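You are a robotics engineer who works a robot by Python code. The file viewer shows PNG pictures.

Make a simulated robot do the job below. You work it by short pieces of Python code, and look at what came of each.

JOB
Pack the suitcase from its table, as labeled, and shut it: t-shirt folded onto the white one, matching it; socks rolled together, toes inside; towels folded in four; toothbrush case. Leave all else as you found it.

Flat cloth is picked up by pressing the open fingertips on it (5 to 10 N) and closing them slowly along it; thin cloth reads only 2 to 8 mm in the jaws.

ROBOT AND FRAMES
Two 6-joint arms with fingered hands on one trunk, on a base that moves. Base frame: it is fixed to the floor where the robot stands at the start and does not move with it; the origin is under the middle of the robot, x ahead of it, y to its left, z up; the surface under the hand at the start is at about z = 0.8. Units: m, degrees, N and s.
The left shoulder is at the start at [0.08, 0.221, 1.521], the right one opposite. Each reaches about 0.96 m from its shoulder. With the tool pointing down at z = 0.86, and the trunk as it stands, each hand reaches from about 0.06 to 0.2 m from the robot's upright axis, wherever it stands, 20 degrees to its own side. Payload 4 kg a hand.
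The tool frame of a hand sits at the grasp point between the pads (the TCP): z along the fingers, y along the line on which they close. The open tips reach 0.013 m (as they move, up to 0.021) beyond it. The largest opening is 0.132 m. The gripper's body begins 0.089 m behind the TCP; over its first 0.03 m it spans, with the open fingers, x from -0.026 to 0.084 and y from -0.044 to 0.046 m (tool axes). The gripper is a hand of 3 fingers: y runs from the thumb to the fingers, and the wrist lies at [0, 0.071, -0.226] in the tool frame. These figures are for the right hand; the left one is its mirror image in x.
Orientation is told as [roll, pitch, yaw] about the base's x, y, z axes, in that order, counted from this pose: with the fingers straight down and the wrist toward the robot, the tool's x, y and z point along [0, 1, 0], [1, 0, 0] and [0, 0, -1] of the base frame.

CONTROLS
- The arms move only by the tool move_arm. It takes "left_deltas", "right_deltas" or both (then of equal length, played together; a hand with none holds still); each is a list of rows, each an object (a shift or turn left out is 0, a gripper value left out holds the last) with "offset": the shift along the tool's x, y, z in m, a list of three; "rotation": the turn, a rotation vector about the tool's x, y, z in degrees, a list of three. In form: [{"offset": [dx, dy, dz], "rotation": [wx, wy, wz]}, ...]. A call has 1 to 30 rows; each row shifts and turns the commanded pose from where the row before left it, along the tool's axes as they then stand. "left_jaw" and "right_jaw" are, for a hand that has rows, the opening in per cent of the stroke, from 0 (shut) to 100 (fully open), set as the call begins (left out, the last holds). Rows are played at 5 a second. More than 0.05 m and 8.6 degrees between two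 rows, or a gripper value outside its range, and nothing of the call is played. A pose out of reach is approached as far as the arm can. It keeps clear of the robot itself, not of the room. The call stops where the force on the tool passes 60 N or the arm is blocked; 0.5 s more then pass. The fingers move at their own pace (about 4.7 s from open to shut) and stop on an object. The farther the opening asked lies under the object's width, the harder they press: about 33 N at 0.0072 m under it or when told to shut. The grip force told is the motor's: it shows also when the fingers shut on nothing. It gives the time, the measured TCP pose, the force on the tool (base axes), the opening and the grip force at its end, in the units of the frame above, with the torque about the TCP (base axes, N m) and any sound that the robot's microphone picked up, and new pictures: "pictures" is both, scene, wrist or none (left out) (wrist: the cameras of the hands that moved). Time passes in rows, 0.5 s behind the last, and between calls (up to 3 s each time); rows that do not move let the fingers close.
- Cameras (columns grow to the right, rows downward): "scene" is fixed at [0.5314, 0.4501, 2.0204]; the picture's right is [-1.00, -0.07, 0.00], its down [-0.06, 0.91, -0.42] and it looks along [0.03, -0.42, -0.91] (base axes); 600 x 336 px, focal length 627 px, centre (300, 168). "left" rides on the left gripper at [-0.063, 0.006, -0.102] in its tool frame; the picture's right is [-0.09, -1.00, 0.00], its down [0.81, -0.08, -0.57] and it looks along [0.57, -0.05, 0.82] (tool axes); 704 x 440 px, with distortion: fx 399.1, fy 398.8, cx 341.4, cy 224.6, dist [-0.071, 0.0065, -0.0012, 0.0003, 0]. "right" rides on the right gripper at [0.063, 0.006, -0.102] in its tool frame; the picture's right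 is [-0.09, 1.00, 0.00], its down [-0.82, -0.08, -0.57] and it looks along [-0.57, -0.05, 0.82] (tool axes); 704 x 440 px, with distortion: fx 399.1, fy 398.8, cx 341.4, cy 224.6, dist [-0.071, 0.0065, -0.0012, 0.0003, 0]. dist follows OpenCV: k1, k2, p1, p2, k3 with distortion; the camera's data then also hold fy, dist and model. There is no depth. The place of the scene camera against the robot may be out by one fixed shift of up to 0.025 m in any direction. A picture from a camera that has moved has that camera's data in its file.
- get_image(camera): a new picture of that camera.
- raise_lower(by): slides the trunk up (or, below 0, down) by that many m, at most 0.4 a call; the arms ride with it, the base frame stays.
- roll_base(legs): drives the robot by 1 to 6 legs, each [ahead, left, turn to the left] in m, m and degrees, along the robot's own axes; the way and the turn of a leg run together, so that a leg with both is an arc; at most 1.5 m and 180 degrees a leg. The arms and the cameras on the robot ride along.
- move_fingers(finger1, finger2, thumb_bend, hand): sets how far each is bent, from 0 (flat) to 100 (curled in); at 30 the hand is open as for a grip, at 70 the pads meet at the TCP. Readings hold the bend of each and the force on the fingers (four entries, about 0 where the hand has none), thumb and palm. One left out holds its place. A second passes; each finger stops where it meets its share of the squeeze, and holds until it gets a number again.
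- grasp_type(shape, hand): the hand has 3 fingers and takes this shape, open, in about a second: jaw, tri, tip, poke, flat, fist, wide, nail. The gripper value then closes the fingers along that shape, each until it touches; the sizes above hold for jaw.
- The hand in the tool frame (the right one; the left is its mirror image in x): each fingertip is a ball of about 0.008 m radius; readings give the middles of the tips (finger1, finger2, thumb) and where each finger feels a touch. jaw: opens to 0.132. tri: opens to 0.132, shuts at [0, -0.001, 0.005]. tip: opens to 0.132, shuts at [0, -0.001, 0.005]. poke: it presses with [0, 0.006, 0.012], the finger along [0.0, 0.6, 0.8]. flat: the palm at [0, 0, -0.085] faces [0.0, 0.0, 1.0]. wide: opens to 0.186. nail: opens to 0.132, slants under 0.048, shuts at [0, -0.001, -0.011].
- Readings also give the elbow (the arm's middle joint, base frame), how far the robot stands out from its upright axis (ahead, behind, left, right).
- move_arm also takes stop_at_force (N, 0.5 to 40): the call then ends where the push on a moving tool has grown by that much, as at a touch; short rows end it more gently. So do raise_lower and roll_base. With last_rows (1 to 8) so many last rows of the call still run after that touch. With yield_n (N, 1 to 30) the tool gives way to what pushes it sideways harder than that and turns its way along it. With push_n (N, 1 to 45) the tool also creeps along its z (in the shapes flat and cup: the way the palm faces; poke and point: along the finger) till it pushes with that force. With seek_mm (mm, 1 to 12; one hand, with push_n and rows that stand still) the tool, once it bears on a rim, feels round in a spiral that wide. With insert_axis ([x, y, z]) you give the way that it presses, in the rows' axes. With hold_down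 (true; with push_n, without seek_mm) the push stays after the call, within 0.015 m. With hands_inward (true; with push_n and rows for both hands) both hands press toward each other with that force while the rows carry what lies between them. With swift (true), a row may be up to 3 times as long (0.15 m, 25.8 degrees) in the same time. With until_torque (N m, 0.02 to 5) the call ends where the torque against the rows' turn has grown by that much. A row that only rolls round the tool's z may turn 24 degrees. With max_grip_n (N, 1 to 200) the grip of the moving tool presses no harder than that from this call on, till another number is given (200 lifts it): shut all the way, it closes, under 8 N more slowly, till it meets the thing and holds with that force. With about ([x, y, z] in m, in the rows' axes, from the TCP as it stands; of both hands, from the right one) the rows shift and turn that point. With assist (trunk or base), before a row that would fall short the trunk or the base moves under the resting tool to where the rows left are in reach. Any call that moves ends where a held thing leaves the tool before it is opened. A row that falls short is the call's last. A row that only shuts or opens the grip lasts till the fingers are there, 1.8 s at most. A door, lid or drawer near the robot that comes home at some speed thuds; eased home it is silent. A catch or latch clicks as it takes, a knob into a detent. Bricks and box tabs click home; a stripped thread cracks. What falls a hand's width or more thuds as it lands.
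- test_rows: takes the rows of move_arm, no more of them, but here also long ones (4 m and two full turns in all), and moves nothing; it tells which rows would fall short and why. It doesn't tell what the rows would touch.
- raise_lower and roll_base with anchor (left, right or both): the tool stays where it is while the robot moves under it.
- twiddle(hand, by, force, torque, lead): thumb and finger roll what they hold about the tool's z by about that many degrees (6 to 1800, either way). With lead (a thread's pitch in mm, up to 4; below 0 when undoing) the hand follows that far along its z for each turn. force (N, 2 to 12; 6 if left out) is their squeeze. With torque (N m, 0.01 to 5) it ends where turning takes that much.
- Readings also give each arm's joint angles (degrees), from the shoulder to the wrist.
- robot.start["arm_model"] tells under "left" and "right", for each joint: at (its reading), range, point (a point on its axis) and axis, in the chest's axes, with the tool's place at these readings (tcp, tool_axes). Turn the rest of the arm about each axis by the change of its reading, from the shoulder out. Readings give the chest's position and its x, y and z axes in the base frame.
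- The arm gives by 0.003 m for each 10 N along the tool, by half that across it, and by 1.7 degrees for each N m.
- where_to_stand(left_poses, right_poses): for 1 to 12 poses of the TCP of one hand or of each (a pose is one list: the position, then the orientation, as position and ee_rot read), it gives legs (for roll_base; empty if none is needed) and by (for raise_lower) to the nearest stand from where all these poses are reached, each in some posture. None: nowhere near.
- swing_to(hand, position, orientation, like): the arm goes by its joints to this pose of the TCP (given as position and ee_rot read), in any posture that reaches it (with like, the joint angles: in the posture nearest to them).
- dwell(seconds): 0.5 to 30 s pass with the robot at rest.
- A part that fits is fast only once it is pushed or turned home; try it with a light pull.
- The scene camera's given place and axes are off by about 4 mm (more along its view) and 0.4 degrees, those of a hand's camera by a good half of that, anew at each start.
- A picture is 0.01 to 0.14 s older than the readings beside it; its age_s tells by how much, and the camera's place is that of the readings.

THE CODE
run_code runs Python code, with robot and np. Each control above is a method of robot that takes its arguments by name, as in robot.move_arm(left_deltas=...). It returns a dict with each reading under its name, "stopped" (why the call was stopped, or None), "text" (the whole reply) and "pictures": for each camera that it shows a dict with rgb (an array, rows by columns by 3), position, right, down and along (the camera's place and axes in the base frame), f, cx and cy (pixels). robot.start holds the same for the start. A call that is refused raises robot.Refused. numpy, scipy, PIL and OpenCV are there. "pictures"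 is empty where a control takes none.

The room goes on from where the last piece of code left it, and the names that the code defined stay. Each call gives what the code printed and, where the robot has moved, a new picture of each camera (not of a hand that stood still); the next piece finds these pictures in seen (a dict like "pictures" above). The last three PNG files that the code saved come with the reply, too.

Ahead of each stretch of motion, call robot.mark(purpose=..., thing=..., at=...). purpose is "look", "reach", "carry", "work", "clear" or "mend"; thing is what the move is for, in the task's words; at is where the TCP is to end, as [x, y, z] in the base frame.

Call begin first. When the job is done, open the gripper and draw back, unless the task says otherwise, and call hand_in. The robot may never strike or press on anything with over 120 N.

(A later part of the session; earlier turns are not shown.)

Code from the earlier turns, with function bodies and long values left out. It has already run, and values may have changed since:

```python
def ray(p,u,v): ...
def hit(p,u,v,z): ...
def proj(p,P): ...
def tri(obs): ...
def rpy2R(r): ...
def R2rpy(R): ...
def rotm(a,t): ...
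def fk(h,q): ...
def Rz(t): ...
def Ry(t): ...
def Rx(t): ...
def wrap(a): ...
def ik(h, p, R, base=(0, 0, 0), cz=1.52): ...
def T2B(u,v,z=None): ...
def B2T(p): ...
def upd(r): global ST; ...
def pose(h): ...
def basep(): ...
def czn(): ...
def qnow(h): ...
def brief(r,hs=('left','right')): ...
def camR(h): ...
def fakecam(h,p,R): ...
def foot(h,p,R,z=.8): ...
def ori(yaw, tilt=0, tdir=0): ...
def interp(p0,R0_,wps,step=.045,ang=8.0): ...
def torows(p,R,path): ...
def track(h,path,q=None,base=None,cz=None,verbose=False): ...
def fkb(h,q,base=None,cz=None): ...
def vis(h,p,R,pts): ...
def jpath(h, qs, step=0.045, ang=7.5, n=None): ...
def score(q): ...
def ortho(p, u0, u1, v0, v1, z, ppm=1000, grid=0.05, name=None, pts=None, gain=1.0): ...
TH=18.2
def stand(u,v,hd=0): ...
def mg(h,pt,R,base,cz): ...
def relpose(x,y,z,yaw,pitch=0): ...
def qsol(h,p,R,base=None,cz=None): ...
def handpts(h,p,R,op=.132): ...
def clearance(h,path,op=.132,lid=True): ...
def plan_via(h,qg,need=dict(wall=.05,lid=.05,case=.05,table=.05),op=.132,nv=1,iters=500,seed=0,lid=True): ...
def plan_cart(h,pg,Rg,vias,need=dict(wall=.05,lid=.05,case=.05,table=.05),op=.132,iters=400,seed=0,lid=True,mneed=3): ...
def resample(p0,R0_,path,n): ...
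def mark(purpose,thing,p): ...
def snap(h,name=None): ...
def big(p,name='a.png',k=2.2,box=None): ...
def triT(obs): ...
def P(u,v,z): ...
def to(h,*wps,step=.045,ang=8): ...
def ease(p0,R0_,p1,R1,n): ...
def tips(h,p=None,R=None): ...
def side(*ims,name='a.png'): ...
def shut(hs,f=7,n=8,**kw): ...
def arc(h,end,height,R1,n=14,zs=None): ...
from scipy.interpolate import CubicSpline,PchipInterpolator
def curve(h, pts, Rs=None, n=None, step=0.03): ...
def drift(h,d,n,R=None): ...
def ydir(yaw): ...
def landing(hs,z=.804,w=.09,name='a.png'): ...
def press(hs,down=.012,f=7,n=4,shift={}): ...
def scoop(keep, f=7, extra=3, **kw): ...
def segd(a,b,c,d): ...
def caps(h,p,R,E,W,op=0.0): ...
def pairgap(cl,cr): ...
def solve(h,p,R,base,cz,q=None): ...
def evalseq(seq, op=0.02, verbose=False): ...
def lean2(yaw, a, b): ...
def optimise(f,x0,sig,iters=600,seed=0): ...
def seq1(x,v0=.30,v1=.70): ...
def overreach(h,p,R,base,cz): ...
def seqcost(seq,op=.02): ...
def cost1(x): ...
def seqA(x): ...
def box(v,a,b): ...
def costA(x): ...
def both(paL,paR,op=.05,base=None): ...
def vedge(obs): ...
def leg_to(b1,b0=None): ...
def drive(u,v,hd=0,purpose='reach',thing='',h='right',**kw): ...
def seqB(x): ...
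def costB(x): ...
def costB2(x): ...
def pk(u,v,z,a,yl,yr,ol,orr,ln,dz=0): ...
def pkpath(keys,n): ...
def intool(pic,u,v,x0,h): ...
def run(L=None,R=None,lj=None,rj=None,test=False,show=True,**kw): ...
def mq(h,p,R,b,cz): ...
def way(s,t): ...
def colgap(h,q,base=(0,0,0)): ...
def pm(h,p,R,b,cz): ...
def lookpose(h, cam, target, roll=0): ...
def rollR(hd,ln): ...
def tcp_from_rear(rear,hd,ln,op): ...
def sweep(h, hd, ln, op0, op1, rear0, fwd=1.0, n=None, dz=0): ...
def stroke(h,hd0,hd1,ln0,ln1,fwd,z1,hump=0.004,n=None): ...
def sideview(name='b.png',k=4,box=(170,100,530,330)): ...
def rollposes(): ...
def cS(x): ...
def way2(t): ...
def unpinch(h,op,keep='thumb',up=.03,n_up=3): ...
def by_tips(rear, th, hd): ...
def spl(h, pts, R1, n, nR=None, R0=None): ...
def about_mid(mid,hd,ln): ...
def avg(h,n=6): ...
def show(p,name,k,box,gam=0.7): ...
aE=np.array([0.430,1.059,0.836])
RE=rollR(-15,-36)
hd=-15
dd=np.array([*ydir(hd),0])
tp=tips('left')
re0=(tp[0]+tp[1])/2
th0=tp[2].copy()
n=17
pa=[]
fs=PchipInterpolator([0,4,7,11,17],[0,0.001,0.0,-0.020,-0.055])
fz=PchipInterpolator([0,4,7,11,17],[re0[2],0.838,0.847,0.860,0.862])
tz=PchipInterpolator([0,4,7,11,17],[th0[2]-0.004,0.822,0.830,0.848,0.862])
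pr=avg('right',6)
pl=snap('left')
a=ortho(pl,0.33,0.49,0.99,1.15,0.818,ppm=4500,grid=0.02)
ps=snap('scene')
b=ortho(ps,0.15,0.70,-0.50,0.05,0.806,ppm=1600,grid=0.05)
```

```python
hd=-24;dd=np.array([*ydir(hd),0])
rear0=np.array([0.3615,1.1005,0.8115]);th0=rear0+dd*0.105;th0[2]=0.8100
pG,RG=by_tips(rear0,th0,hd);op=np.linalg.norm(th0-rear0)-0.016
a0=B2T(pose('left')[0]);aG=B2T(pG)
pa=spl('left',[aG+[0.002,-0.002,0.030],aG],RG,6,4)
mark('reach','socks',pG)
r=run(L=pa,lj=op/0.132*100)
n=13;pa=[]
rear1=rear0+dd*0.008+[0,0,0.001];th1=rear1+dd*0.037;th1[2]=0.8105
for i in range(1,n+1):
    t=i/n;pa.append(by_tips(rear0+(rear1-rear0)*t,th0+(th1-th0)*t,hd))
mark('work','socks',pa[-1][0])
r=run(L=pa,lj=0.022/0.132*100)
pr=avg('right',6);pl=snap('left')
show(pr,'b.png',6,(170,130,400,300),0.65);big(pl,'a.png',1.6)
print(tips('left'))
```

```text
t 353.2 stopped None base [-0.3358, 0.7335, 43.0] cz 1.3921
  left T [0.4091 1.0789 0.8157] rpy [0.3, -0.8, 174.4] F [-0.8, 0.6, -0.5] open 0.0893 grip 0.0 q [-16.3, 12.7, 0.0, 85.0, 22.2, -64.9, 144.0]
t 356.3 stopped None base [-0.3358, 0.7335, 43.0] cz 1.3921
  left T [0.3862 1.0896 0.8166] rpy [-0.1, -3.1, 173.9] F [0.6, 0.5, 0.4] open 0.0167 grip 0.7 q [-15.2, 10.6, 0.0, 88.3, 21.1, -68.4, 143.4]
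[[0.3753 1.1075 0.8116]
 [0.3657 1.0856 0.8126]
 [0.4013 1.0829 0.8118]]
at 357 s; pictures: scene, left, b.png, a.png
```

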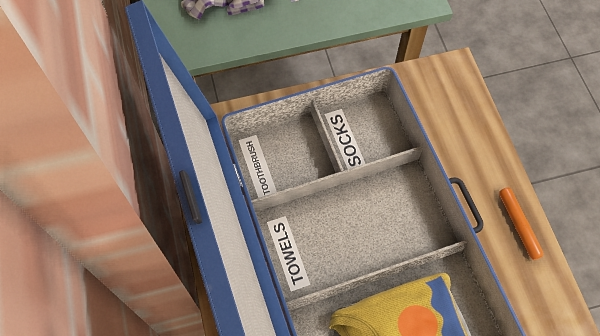

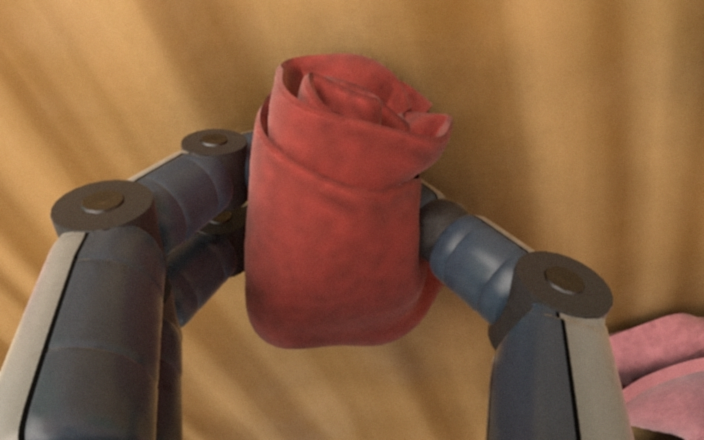

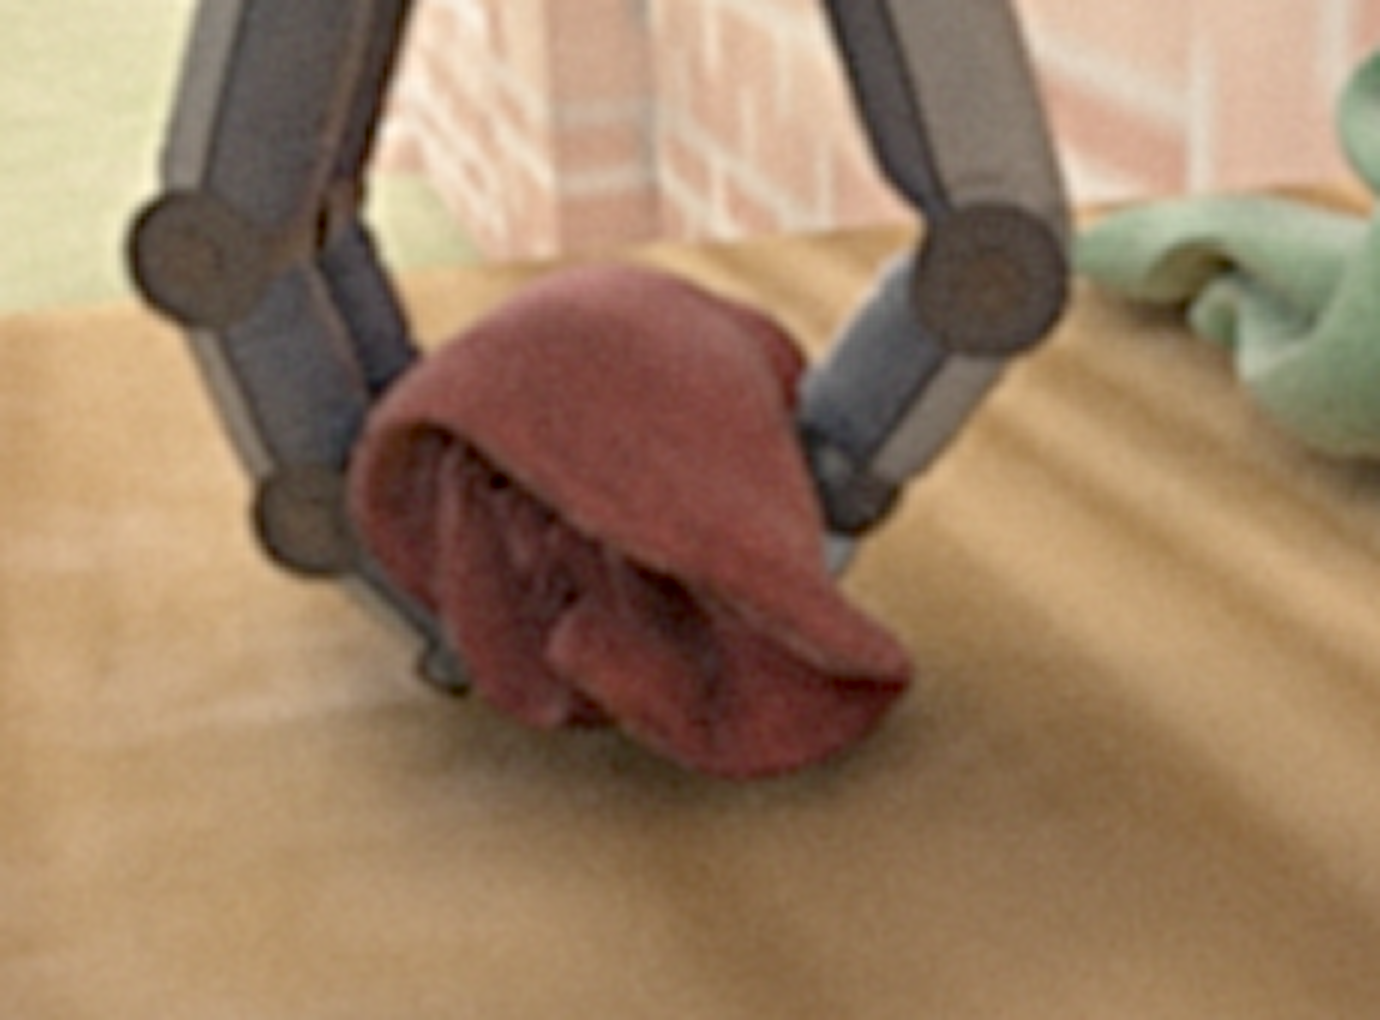

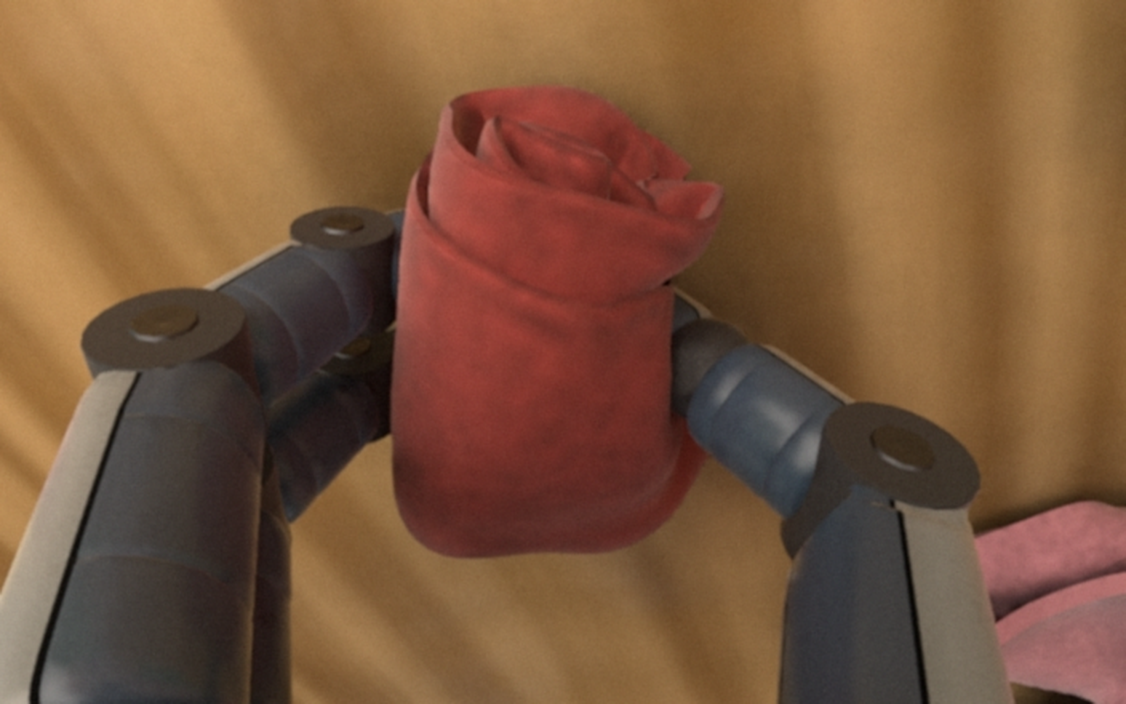

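```python
pL,RL=pose('left');pR,RR_=pose('right')
aL=B2T(pL)+[-0.02,0,0.16]
pLe=T2B(*aL)
pRe,RRe=lookpose('right',(0.275,0.83,1.12),(0.365,1.07,0.90))
print(B2T(pRe),tips('right',pRe,RRe))
paL=ease(pL,RL,pLe,RL,10);paR=ease(pR,RR_,pRe,RRe,10)
print(track('left',paL),track('right',paR),both(paL,paR,0.132))
# where things will be at the suitcase
b0=basep()
def carried(p,R,b1,b0=None):
    b0=b0 or basep();M=Rz(b1[2]-b0[2]);return np.array([b1[0],b1[1],0])+M@(p-np.array([b0[0],b0[1],0])),M@R
for st in [(-0.09,0.0,-38),(-0.09,0.03,-36),(-0.10,0.38,-6)]:
    b1=stand(*st);l=carried(pLe,RL,b1);rr=carried(pRe,RRe,b1)
    print(st,B2T(l[0]),B2T(rr[0]),clearance('left',[l],0.02),clearance('right',[rr]))
    p,R=about_mid((0.355,-0.315,0.818),-86,5);print('   place',pm('left',p,R,b1,1.392))
```

```text
[0.308  0.9191 1.0467] [[0.3781 0.901  1.0648]
 [0.38   0.8974 1.0405]
 [0.2393 0.9489 1.0391]]
{'margin': np.float64(19.8), 'jump': np.float64(3.9), 'umax': np.float64(0.466), 'q': array([-14.,  14., 111.,  20., -93., 152.])} {'margin': np.float64(15.1), 'jump': np.float64(8.1), 'umax': np.float64(0.451), 'q': array([ 12., -23., 127.,  84., -99.,  12.])} [0.117, 0.119, 0.122, 0.125, 0.129, 0.13, 0.122, 0.116, 0.111, 0.11]
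(-0.09, 0.0, -38) [ 0.3746 -0.2741  0.9766] [ 0.1963 -0.3002  1.0467] {'wall': 0.336, 'lid': 0.215, 'case': 0.072, 'table': 0.162} {'wall': 0.579, 'lid': 0.46, 'case': 0.144, 'table': 0.213}
   place 27.009033700561787
(-0.09, 0.03, -36) [ 0.3838 -0.2277  0.9766] [ 0.2066 -0.26    1.0467] {'wall': 0.327, 'lid': 0.202, 'case': 0.072, 'table': 0.162} {'wall': 0.567, 'lid': 0.444, 'case': 0.142, 'table': 0.213}
   place 25.446144406443807
(-0.1, 0.38, -6) [0.4392 0.3937 0.9766] [0.3019 0.2771 1.0467] {'wall': 0.283, 'lid': 0.162, 'case': 0.15, 'table': 0.162} {'wall': 0.408, 'lid': 0.27, 'case': 0.123, 'table': 0.213}
   place -104.58689852254216
at 357 s; pictures: none, as the robot has not moved
```

```python
print(colgap('right',track('right',paR)['q']))
mark('carry','socks',pLe)
r=run(L=paL,R=paR)
pr=avg('right',6);pl=snap('left')
show(pr,'b.png',5,(190,40,470,250),0.65);big(pl,'a.png',1.6)
```

```text
0.06760849278626449
t 359.0 stopped None base [-0.3358, 0.7335, 43.0] cz 1.3921
  left T [0.3667 1.0899 0.9764] rpy [-0.1, -3.2, 173.9] F [-0.2, 0.3, -1.5] open 0.0164 grip 0.9 q [-14.8, 14.5, 0.0, 111.0, 19.8, -93.5, 152.4]
  right T [0.3083 0.919  1.0464] rpy [84.5, -5.3, -1.9] F [0.0, -0.9, -1.6] open 0.1318 grip 0.1 q [12.6, -23.9, 0.0, 127.1, 84.1, -98.7, 11.6]
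at 359 s; pictures: scene, right, left, b.png, a.png
```

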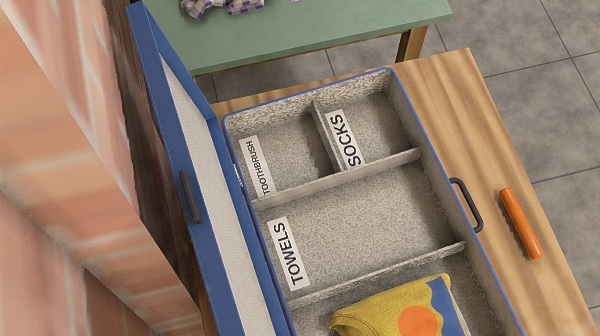

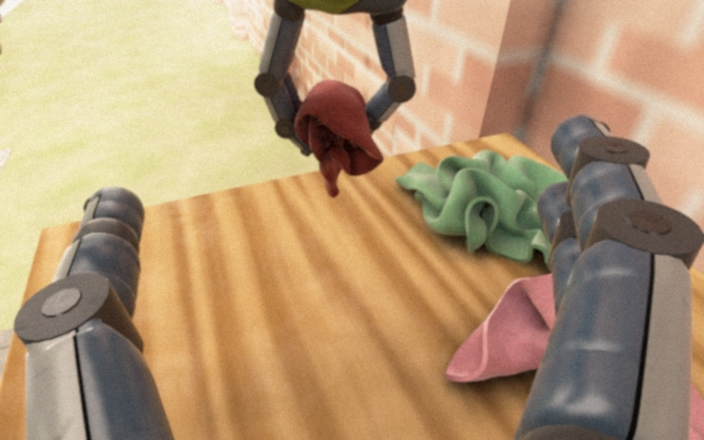

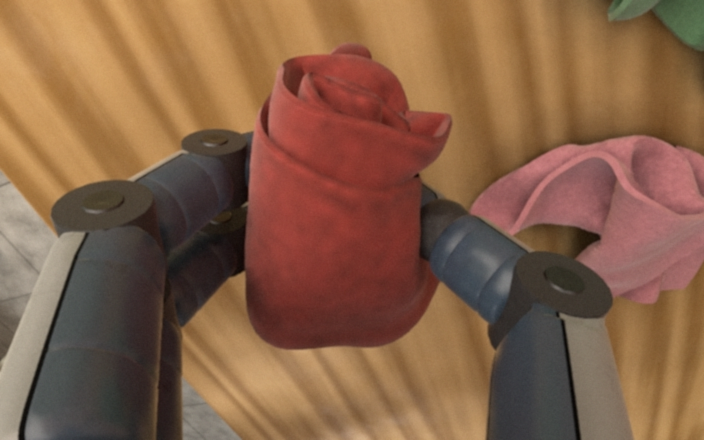

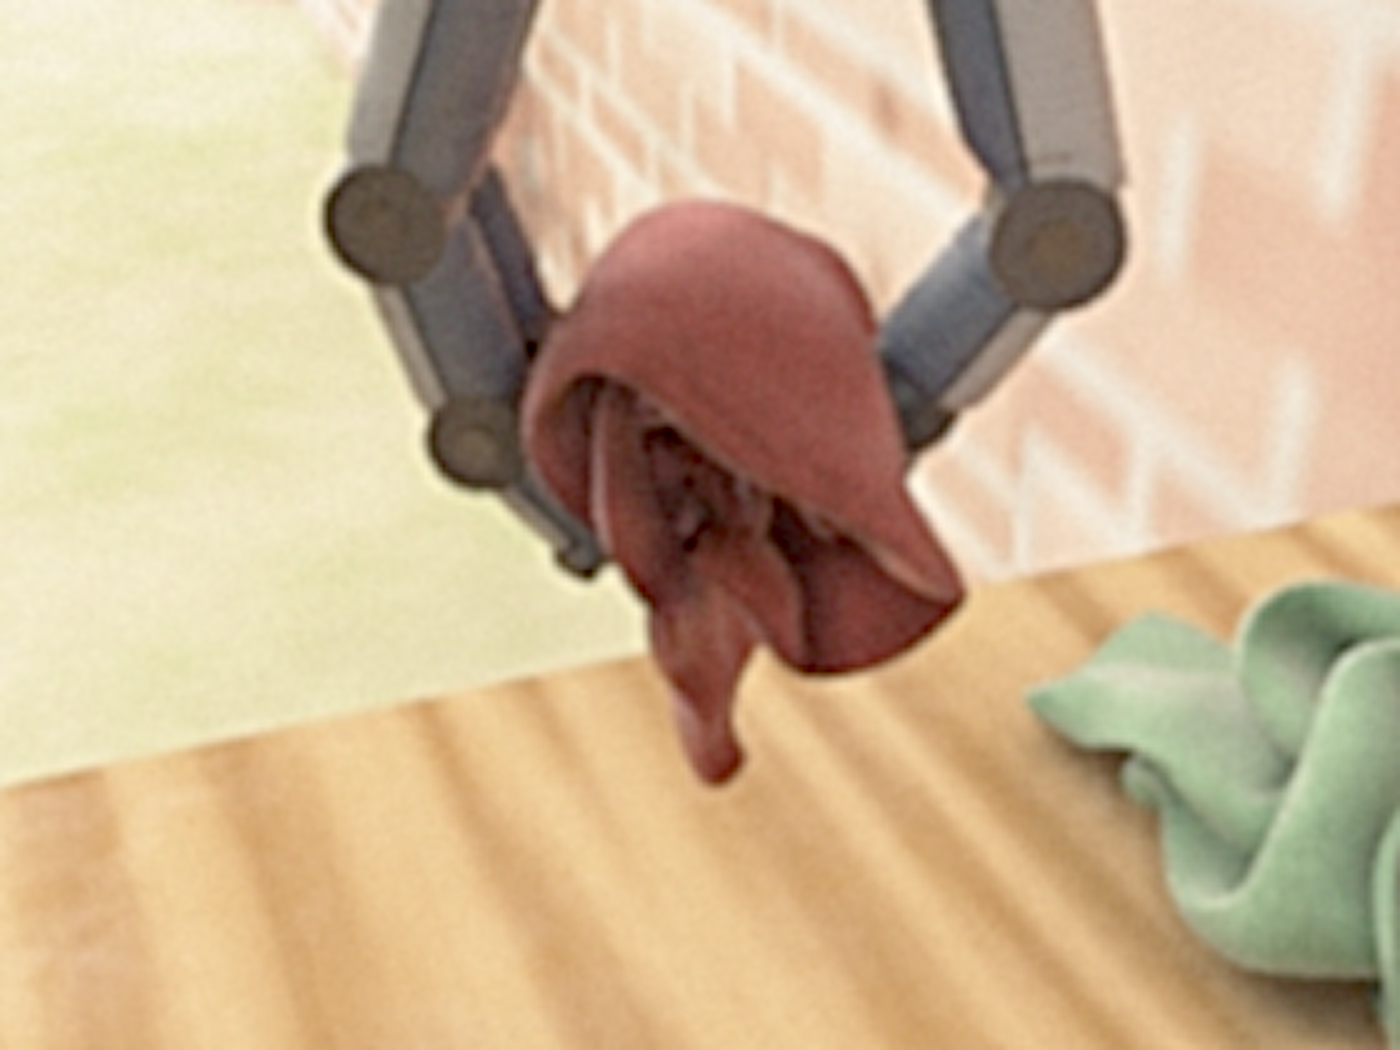

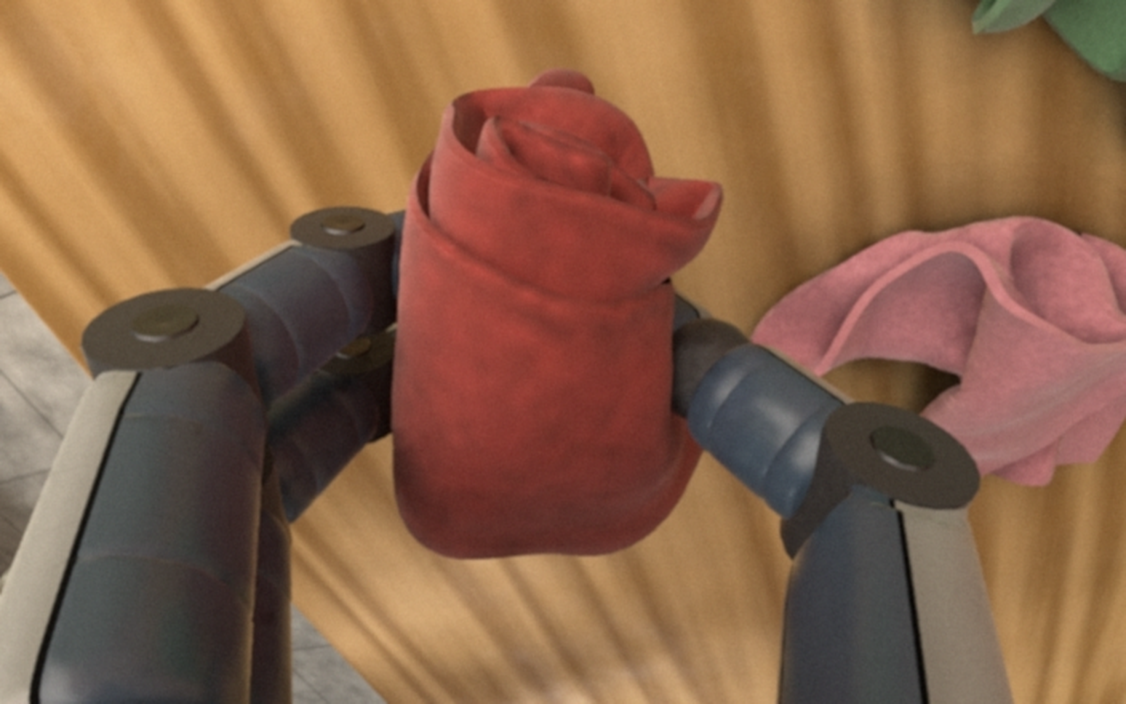

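```python
bm=stand(-0.125,0.40,-6);b1=stand(-0.09,-0.02,-38)
l=carried(*pose('left'),b1);print(B2T(l[0]))
mark('carry','socks',l[0])
r=upd(robot.roll_base(legs=[leg_to(bm),leg_to(b1,bm)]));brief(r)
print(B2T([*basep()[:2],0])[:2],basep()[2]-TH)
pr=snap('right');pl=snap('left')
ps=snap('scene');big(ps,'a.png',2.2)
```

```text
[ 0.375  -0.2943  0.9764]
t 388.2 stopped None base [-0.075, -0.0334, -19.0] cz 1.3921
  left T [ 0.3867 -0.2782  0.9765] rpy [-0.1, -3.3, 111.8] F [-1.0, 0.9, -0.5] open 0.0164 grip 0.0 q [-14.8, 14.5, 0.0, 111.0, 19.8, -93.6, 152.4]
  right T [ 0.2084 -0.306   1.0467] rpy [84.6, -5.3, -64.1] F [-1.0, 0.1, -1.3] open 0.1318 grip 0.0 q [12.5, -23.9, 0.0, 127.2, 84.2, -98.6, 11.6]
[-0.0817 -0.0083] -37.2
at 389 s; pictures: scene, right, left, a.png
```

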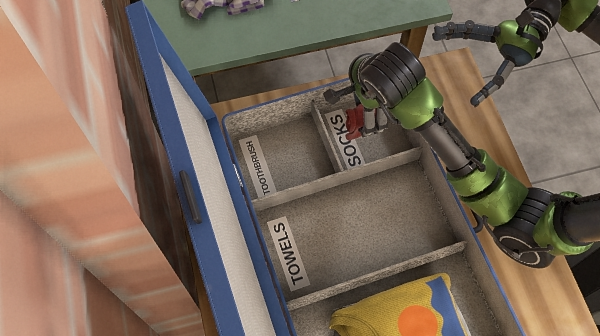

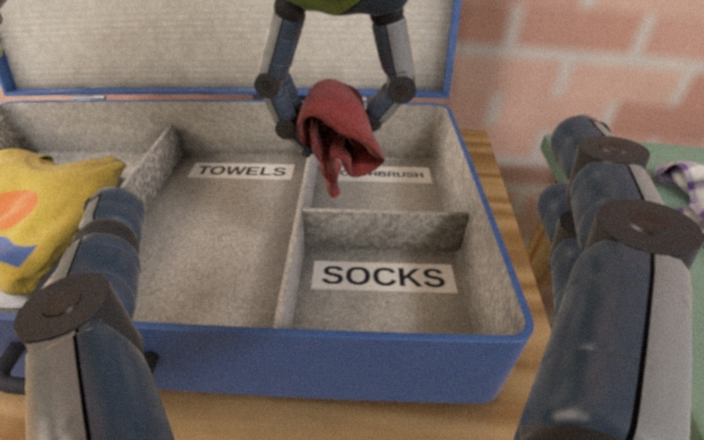

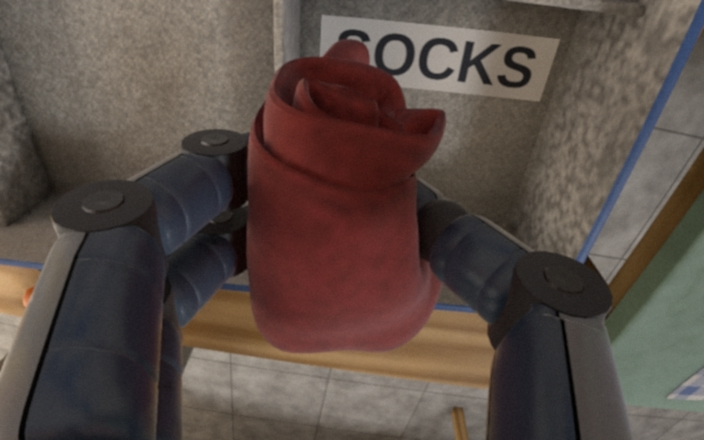

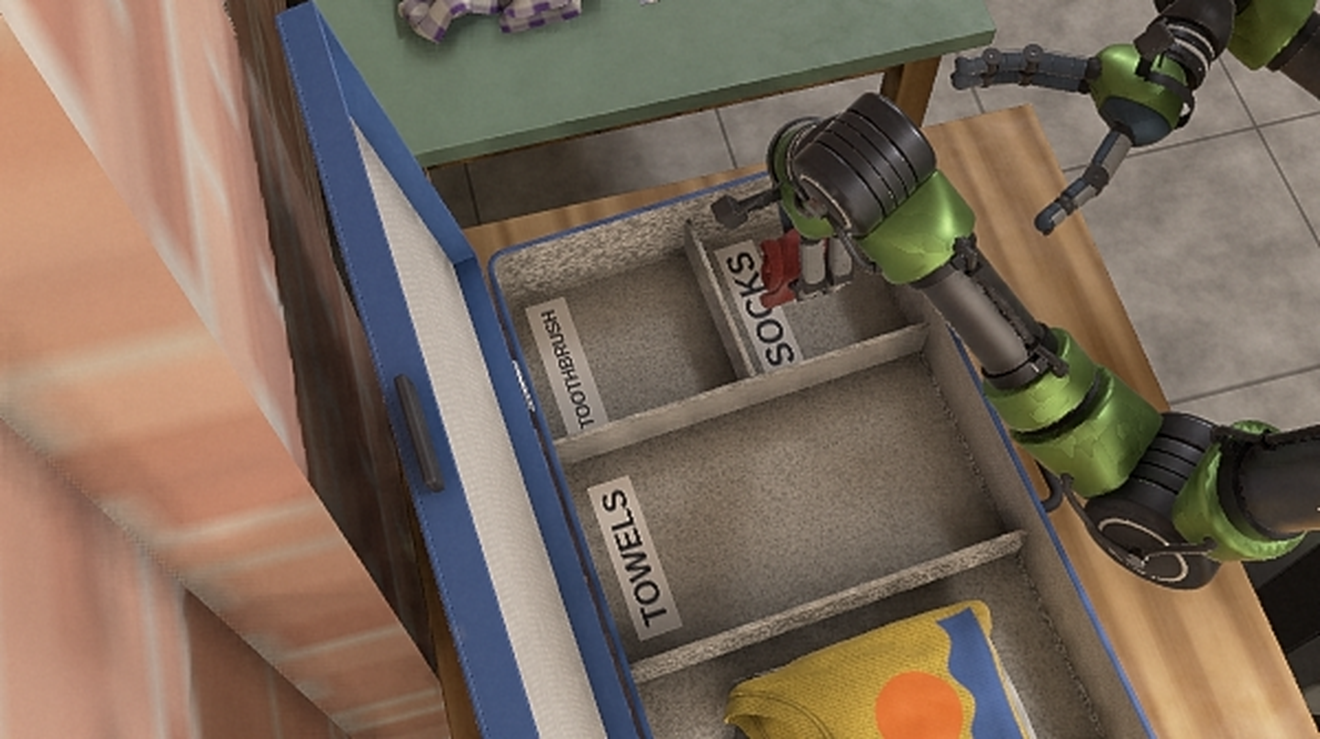

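```python
a=ortho(pl,0.20,0.50,-0.48,-0.18,0.806,ppm=2300,grid=0.02)
b=ortho(pr,0.20,0.50,-0.48,-0.18,0.806,ppm=2300,grid=0.02)
side(a,b,name='a.png')
print('label TR',triT([(pl,559,39),(pr,452,265)]),'label BR',triT([(pl,540,101),(pr,458,293)]),'label TL',triT([(pl,321,16),(pr,314,261)]))
print('divider end',triT([(pl,641,5),(pr,467,213)]))
```

```text
label TR (array([ 0.4273, -0.3996,  0.8053]), [0.0006, 0.0006]) label BR (array([ 0.3877, -0.403 ,  0.8059]), [0.0012, 0.0012]) label TL (array([ 0.4141, -0.2495,  0.8058]), [0.001, 0.001])
divider end (array([ 0.4548, -0.4085,  0.8575]), [0.0009, 0.0009])
at 389 s; pictures: a.png
```

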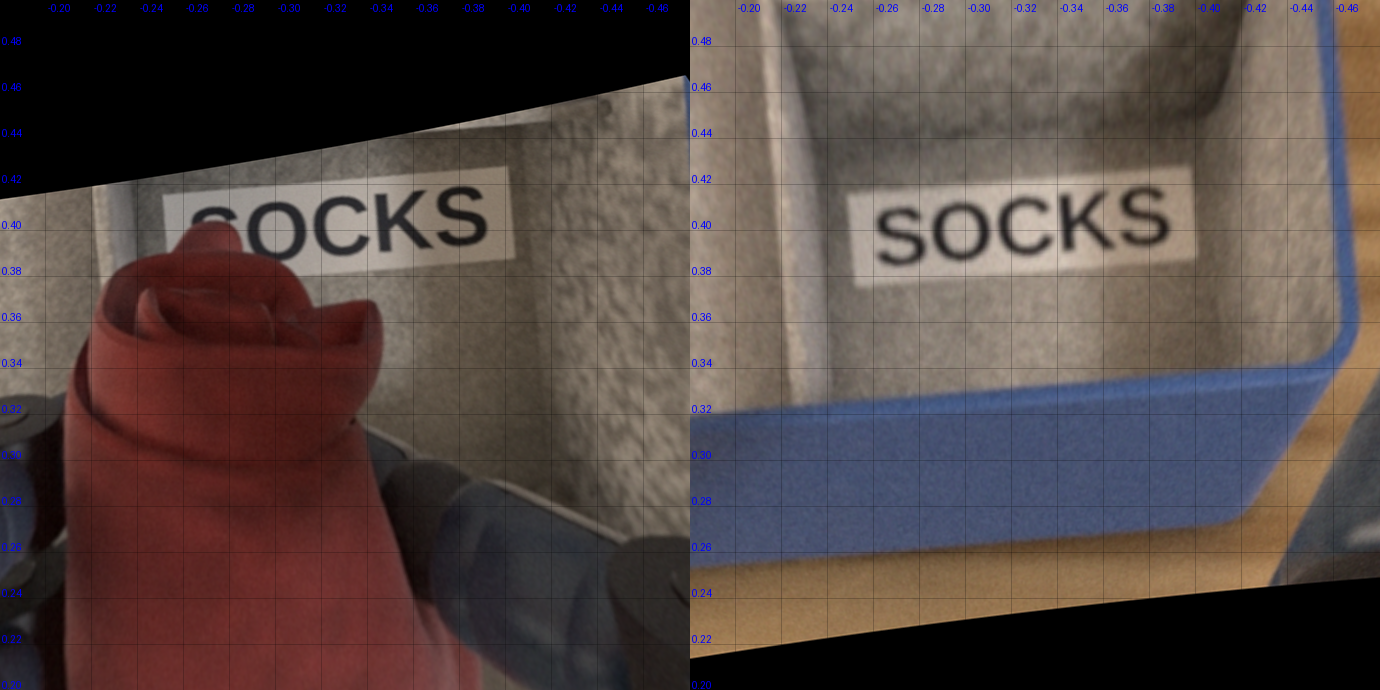

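```python
hd=-85;dd=np.array([*ydir(hd),0])
RE=rollR(hd,8)
pa=spl('left',[(0.376,-0.335,0.925),(0.374,-0.353,0.872),(0.373,-0.343,0.843),(0.372,-0.324,0.8235)],RE,13,6)
for p,R in pa: print(B2T(p))
print(track('left',pa))
mark('carry','socks',pa[-1][0])
r=run(L=pa)
pr=avg('right',6);pl=snap('left')
show(pr,'b.png',6,(270,190,500,350),0.65);big(pl,'a.png',1.6)
print(tips('left'))
```

```text
[ 0.3836 -0.2933  0.9653]
[ 0.3808 -0.3078  0.9537]
[ 0.3783 -0.3211  0.9415]
[ 0.3763 -0.3327  0.9282]
[ 0.3751 -0.3419  0.9137]
[ 0.3745 -0.3484  0.8985]
[ 0.3742 -0.3522  0.8835]
[ 0.374  -0.3529  0.8697]
[ 0.3736 -0.3506  0.8578]
[ 0.3732 -0.346   0.8475]
[ 0.3728 -0.3396  0.8386]
[ 0.3724 -0.3321  0.8308]
[ 0.372  -0.324   0.8235]
{'margin': np.float64(19.5), 'jump': np.float64(4.4), 'umax': np.float64(0.464), 'q': array([-17.,   6.,  92.,  27., -58., 143.])}
t 393.2 stopped None base [-0.075, -0.033, -19.0] cz 1.3921
  left T [ 0.3726 -0.3229  0.8241] rpy [0.0, 8.1, 113.2] F [0.4, 0.1, 0.6] open 0.0164 grip 0.7 q [-17.1, 6.2, 0.0, 92.6, 26.7, -57.8, 143.4]
[[ 0.3834 -0.3067  0.8169]
 [ 0.3591 -0.3081  0.8169]
 [ 0.3742 -0.3399  0.8226]]
at 393 s; pictures: scene, left, b.png, a.png
```

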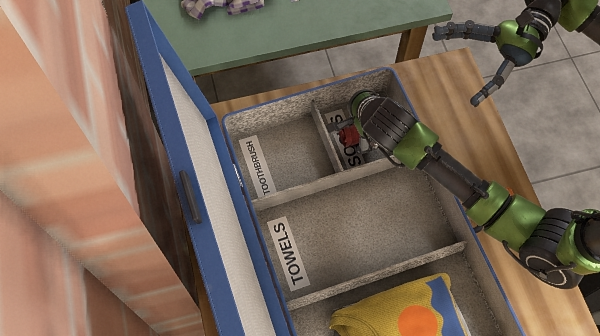

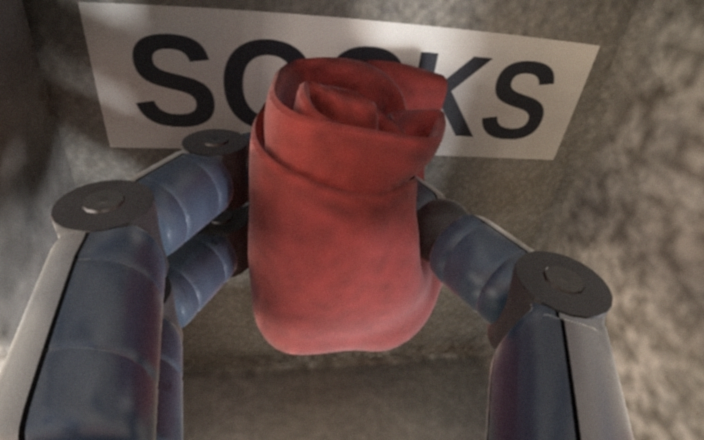

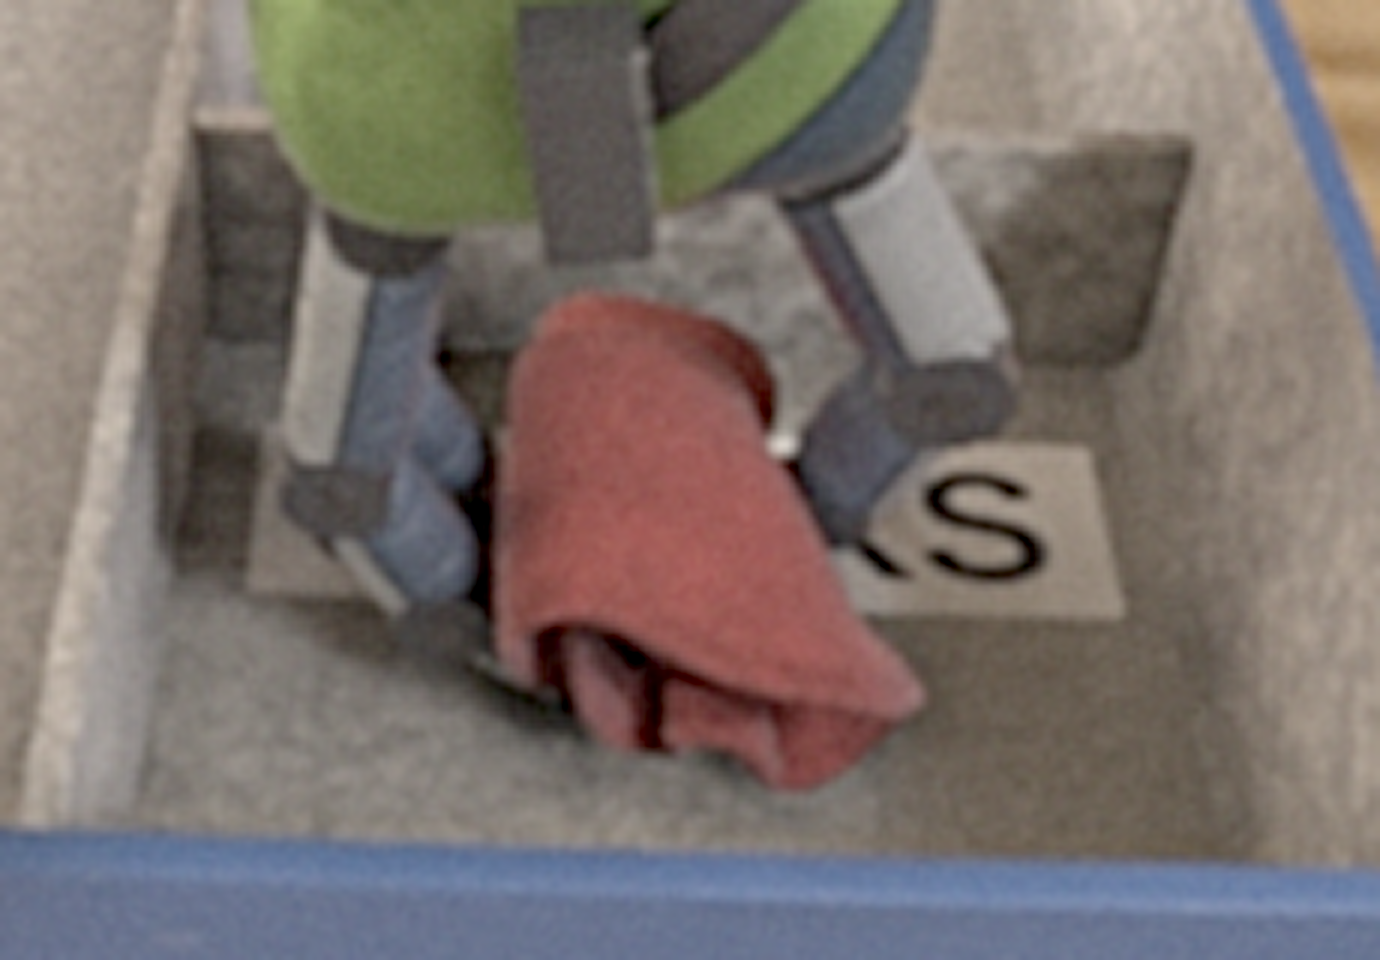

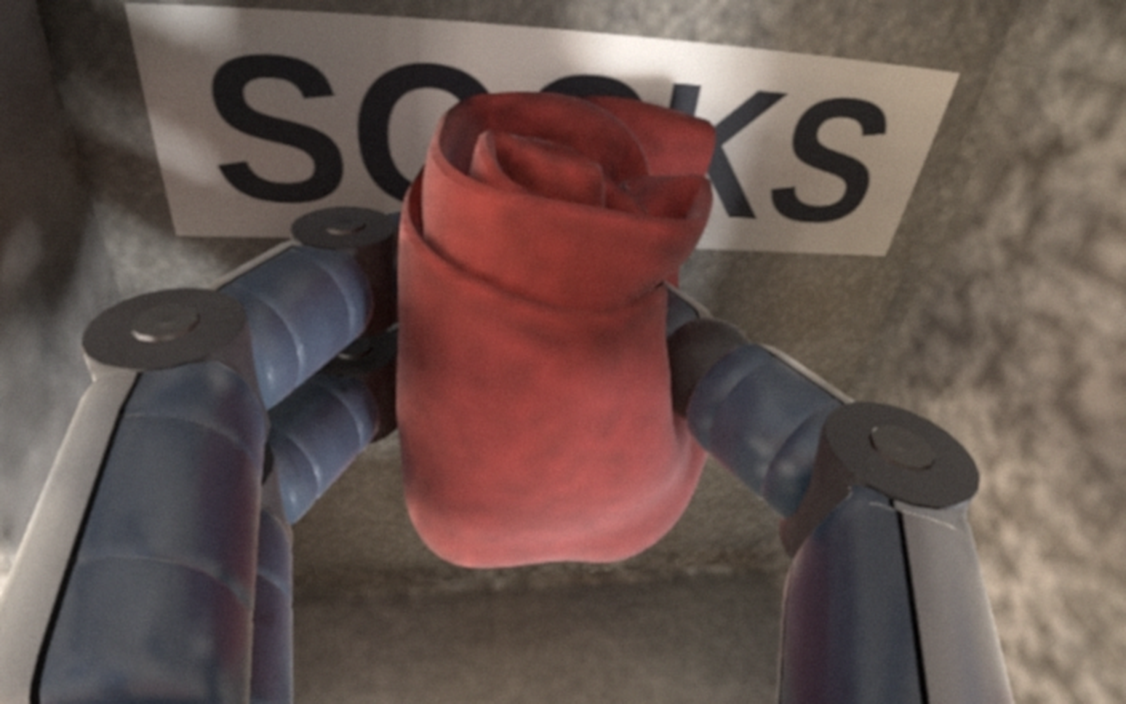

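```python
tp=tips('left');re0=(tp[0]+tp[1])/2;th0=tp[2].copy()
re1=re0-dd*0.024;re1[2]=0.8165;th1=re1+dd*0.096;th1[2]=0.8175
n=12;pa=[]
for i in range(1,n+1):
    t=i/n;pa.append(by_tips(re0+(re1-re0)*t**1.3,th0+(th1-th0)*t**0.85,hd))
pa.append(pa[-1])
print(re1,th1)
mark('clear','socks',pa[-1][0])
r=run(L=pa,lj=0.080/0.132*100)
pr=avg('right',6);pl=snap('left')
show(pr,'b.png',6,(270,190,500,350),0.65);big(pl,'a.png',1.6)
print(tips('left'))
```

```text
[ 0.3692 -0.2835  0.8165] [ 0.3775 -0.3791  0.8175]
t 396.1 stopped None base [-0.075, -0.033, -19.0] cz 1.3921
  left T [ 0.3728 -0.3323  0.8218] rpy [-0.1, 0.5, 113.3] F [-0.1, 0.7, -0.9] open 0.0812 grip 0.1 q [-19.6, 11.3, 0.0, 87.6, 20.0, -63.2, 148.5]
[[ 0.3807 -0.282   0.8163]
 [ 0.3563 -0.2857  0.8156]
 [ 0.3767 -0.3813  0.817 ]]
at 396 s; pictures: scene, left, b.png, a.png
```

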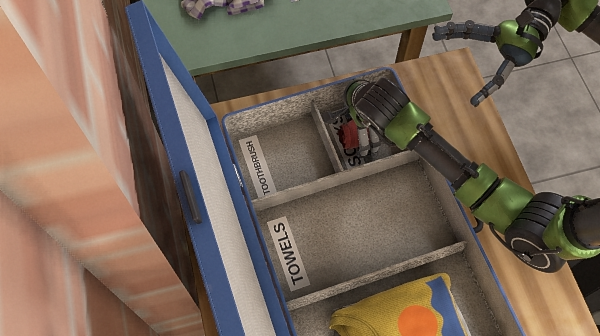

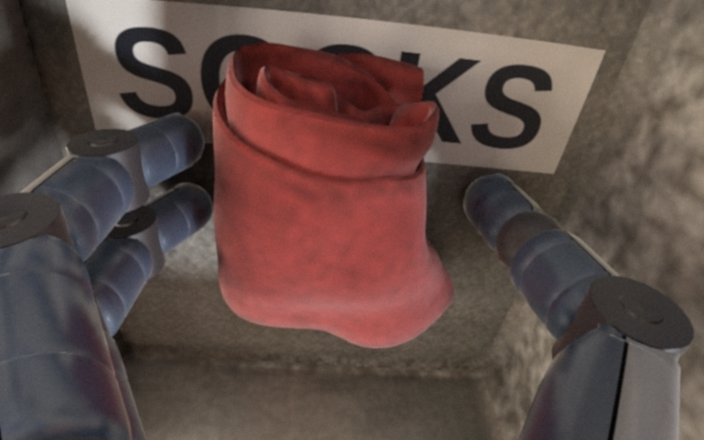

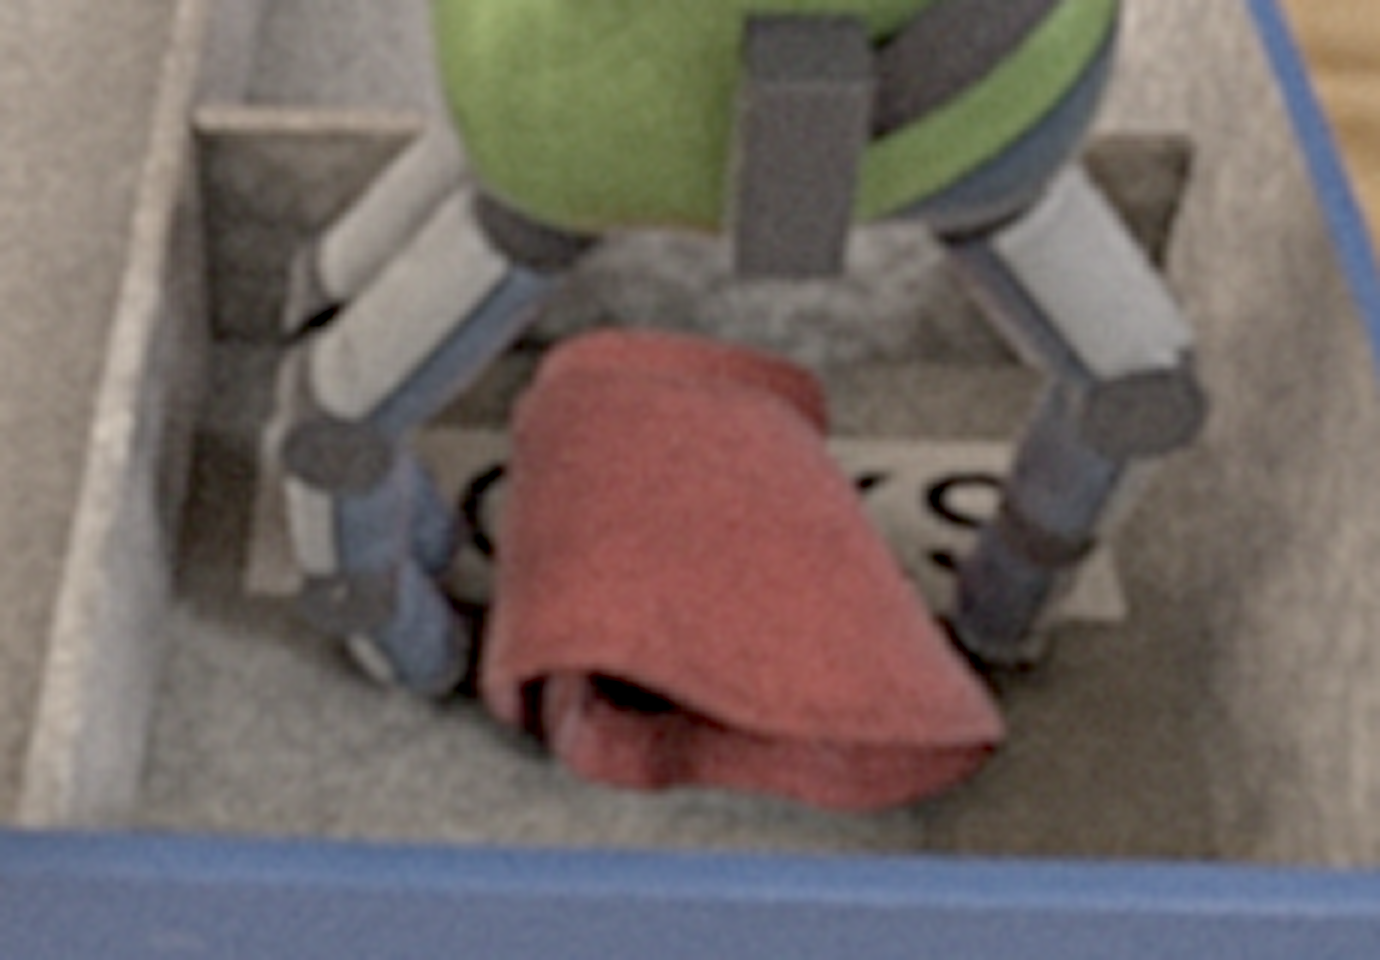

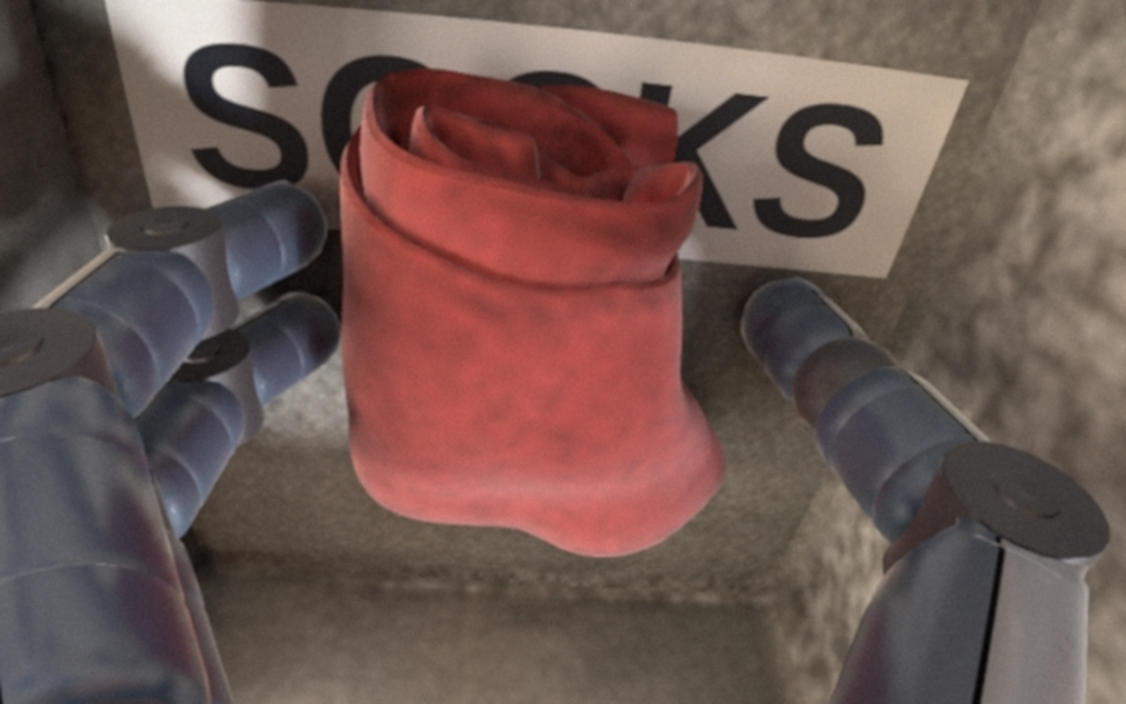

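```python
bT=stand(-0.09,0.90,0);b0=basep()
LK={'left':(T2B(0.40,1.11,1.09),lean2(90,50,0)),'right':(T2B(0.40,0.84,1.09),lean2(-90,50,0))}
tg={}
for h in LK:
    p,R=carried(*LK[h],b0,bT);tg[h]=(p,R)
    for cz in(1.392,1.50):
        print(h,cz,B2T(p).round(3),[(o[0].round(0),round(o[1]),round(colgap(h,o[0]),3)) for o in ik(h,p,R,b0,cz) if abs(o[0][0])<125])
print(qnow('left'),qnow('right'))
```

```text
left 1.392 [ 0.436 -0.137  1.09 ] [(array([  14.,   -9.,  145., -130.,   94.,  -99.]), 2, np.float64(0.118)), (array([ 14.,  -9., 145.,  50., -94.,  81.]), 2, np.float64(0.118))]
left 1.5 [ 0.436 -0.137  1.09 ] [(array([  14.,  -18.,  132., -129.,   80., -117.]), 15, np.float64(0.073)), (array([ 14., -18., 132.,  51., -80.,  63.]), 15, np.float64(0.073))]
right 1.392 [ 0.272 -0.352  1.09 ] [(array([ -21.,   -7.,  143., -156.,   79.,  -80.]), 4, np.float64(0.13)), (array([-21.,  -7., 143.,  24., -79., 100.]), 4, np.float64(0.13))]
right 1.5 [ 0.272 -0.352  1.09 ] [(array([-21., -17., 131.,  27., -59.,  90.]), 16, np.float64(0.12)), (array([ -21.,  -17.,  131., -153.,   59.,  -90.]), 11, np.float64(0.12))]
[-19.6  11.3  87.6  20.  -63.2 148.5] [ 12.5 -23.9 127.1  84.2 -98.6  11.7]
at 396 s; pictures: none, as the robot has not moved
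```

```python
mark('clear','socks',pose('left')[0]+[0,0,0.12])
r=upd(robot.raise_lower(by=0.12));brief(r)
pl=snap('left');big(pl,'a.png',1.6)
qL=np.array([14,-18,132,51,-80,63.]);qR=np.array([-21,-17,131,27,-59,90.])
paL=jpath('left',[qL]);paR=jpath('right',[qR],n=len(paL))
print(len(paL),clearance('left',paL,0.08),clearance('right',paR),min(both(paL,paR,0.132)))
for (p,R),(p2,R2) in list(zip(paL,paR))[::3]: print(B2T(p).round(3),B2T(p2).round(3))
```

```text
t 398.0 stopped None base [-0.0751, -0.033, -19.0] cz 1.5122
  left T [ 0.3731 -0.3325  0.9413] rpy [-0.1, 0.5, 113.3] F [-0.3, 0.8, -0.4] open 0.0812 grip 0.0 q [-19.6, 11.4, 0.0, 87.4, 20.0, -63.2, 148.5]
  right T [ 0.2085 -0.3045  1.1664] rpy [84.6, -5.3, -64.1] F [-0.7, -0.4, -1.3] open 0.1318 grip 0.0 q [12.5, -23.9, 0.0, 127.1, 84.1, -98.6, 11.5]
9 {'wall': 0.297, 'lid': 0.172, 'case': 0.043, 'table': 0.133} {'wall': 0.47, 'lid': 0.354, 'case': 0.176, 'table': 0.266} 0.037
[ 0.396 -0.299  0.95 ] [ 0.218 -0.308  1.147]
[ 0.435 -0.219  0.991] [ 0.238 -0.327  1.1  ]
[ 0.444 -0.164  1.053] [ 0.255 -0.348  1.084]
at 398 s; pictures: scene, right, left, a.png
```

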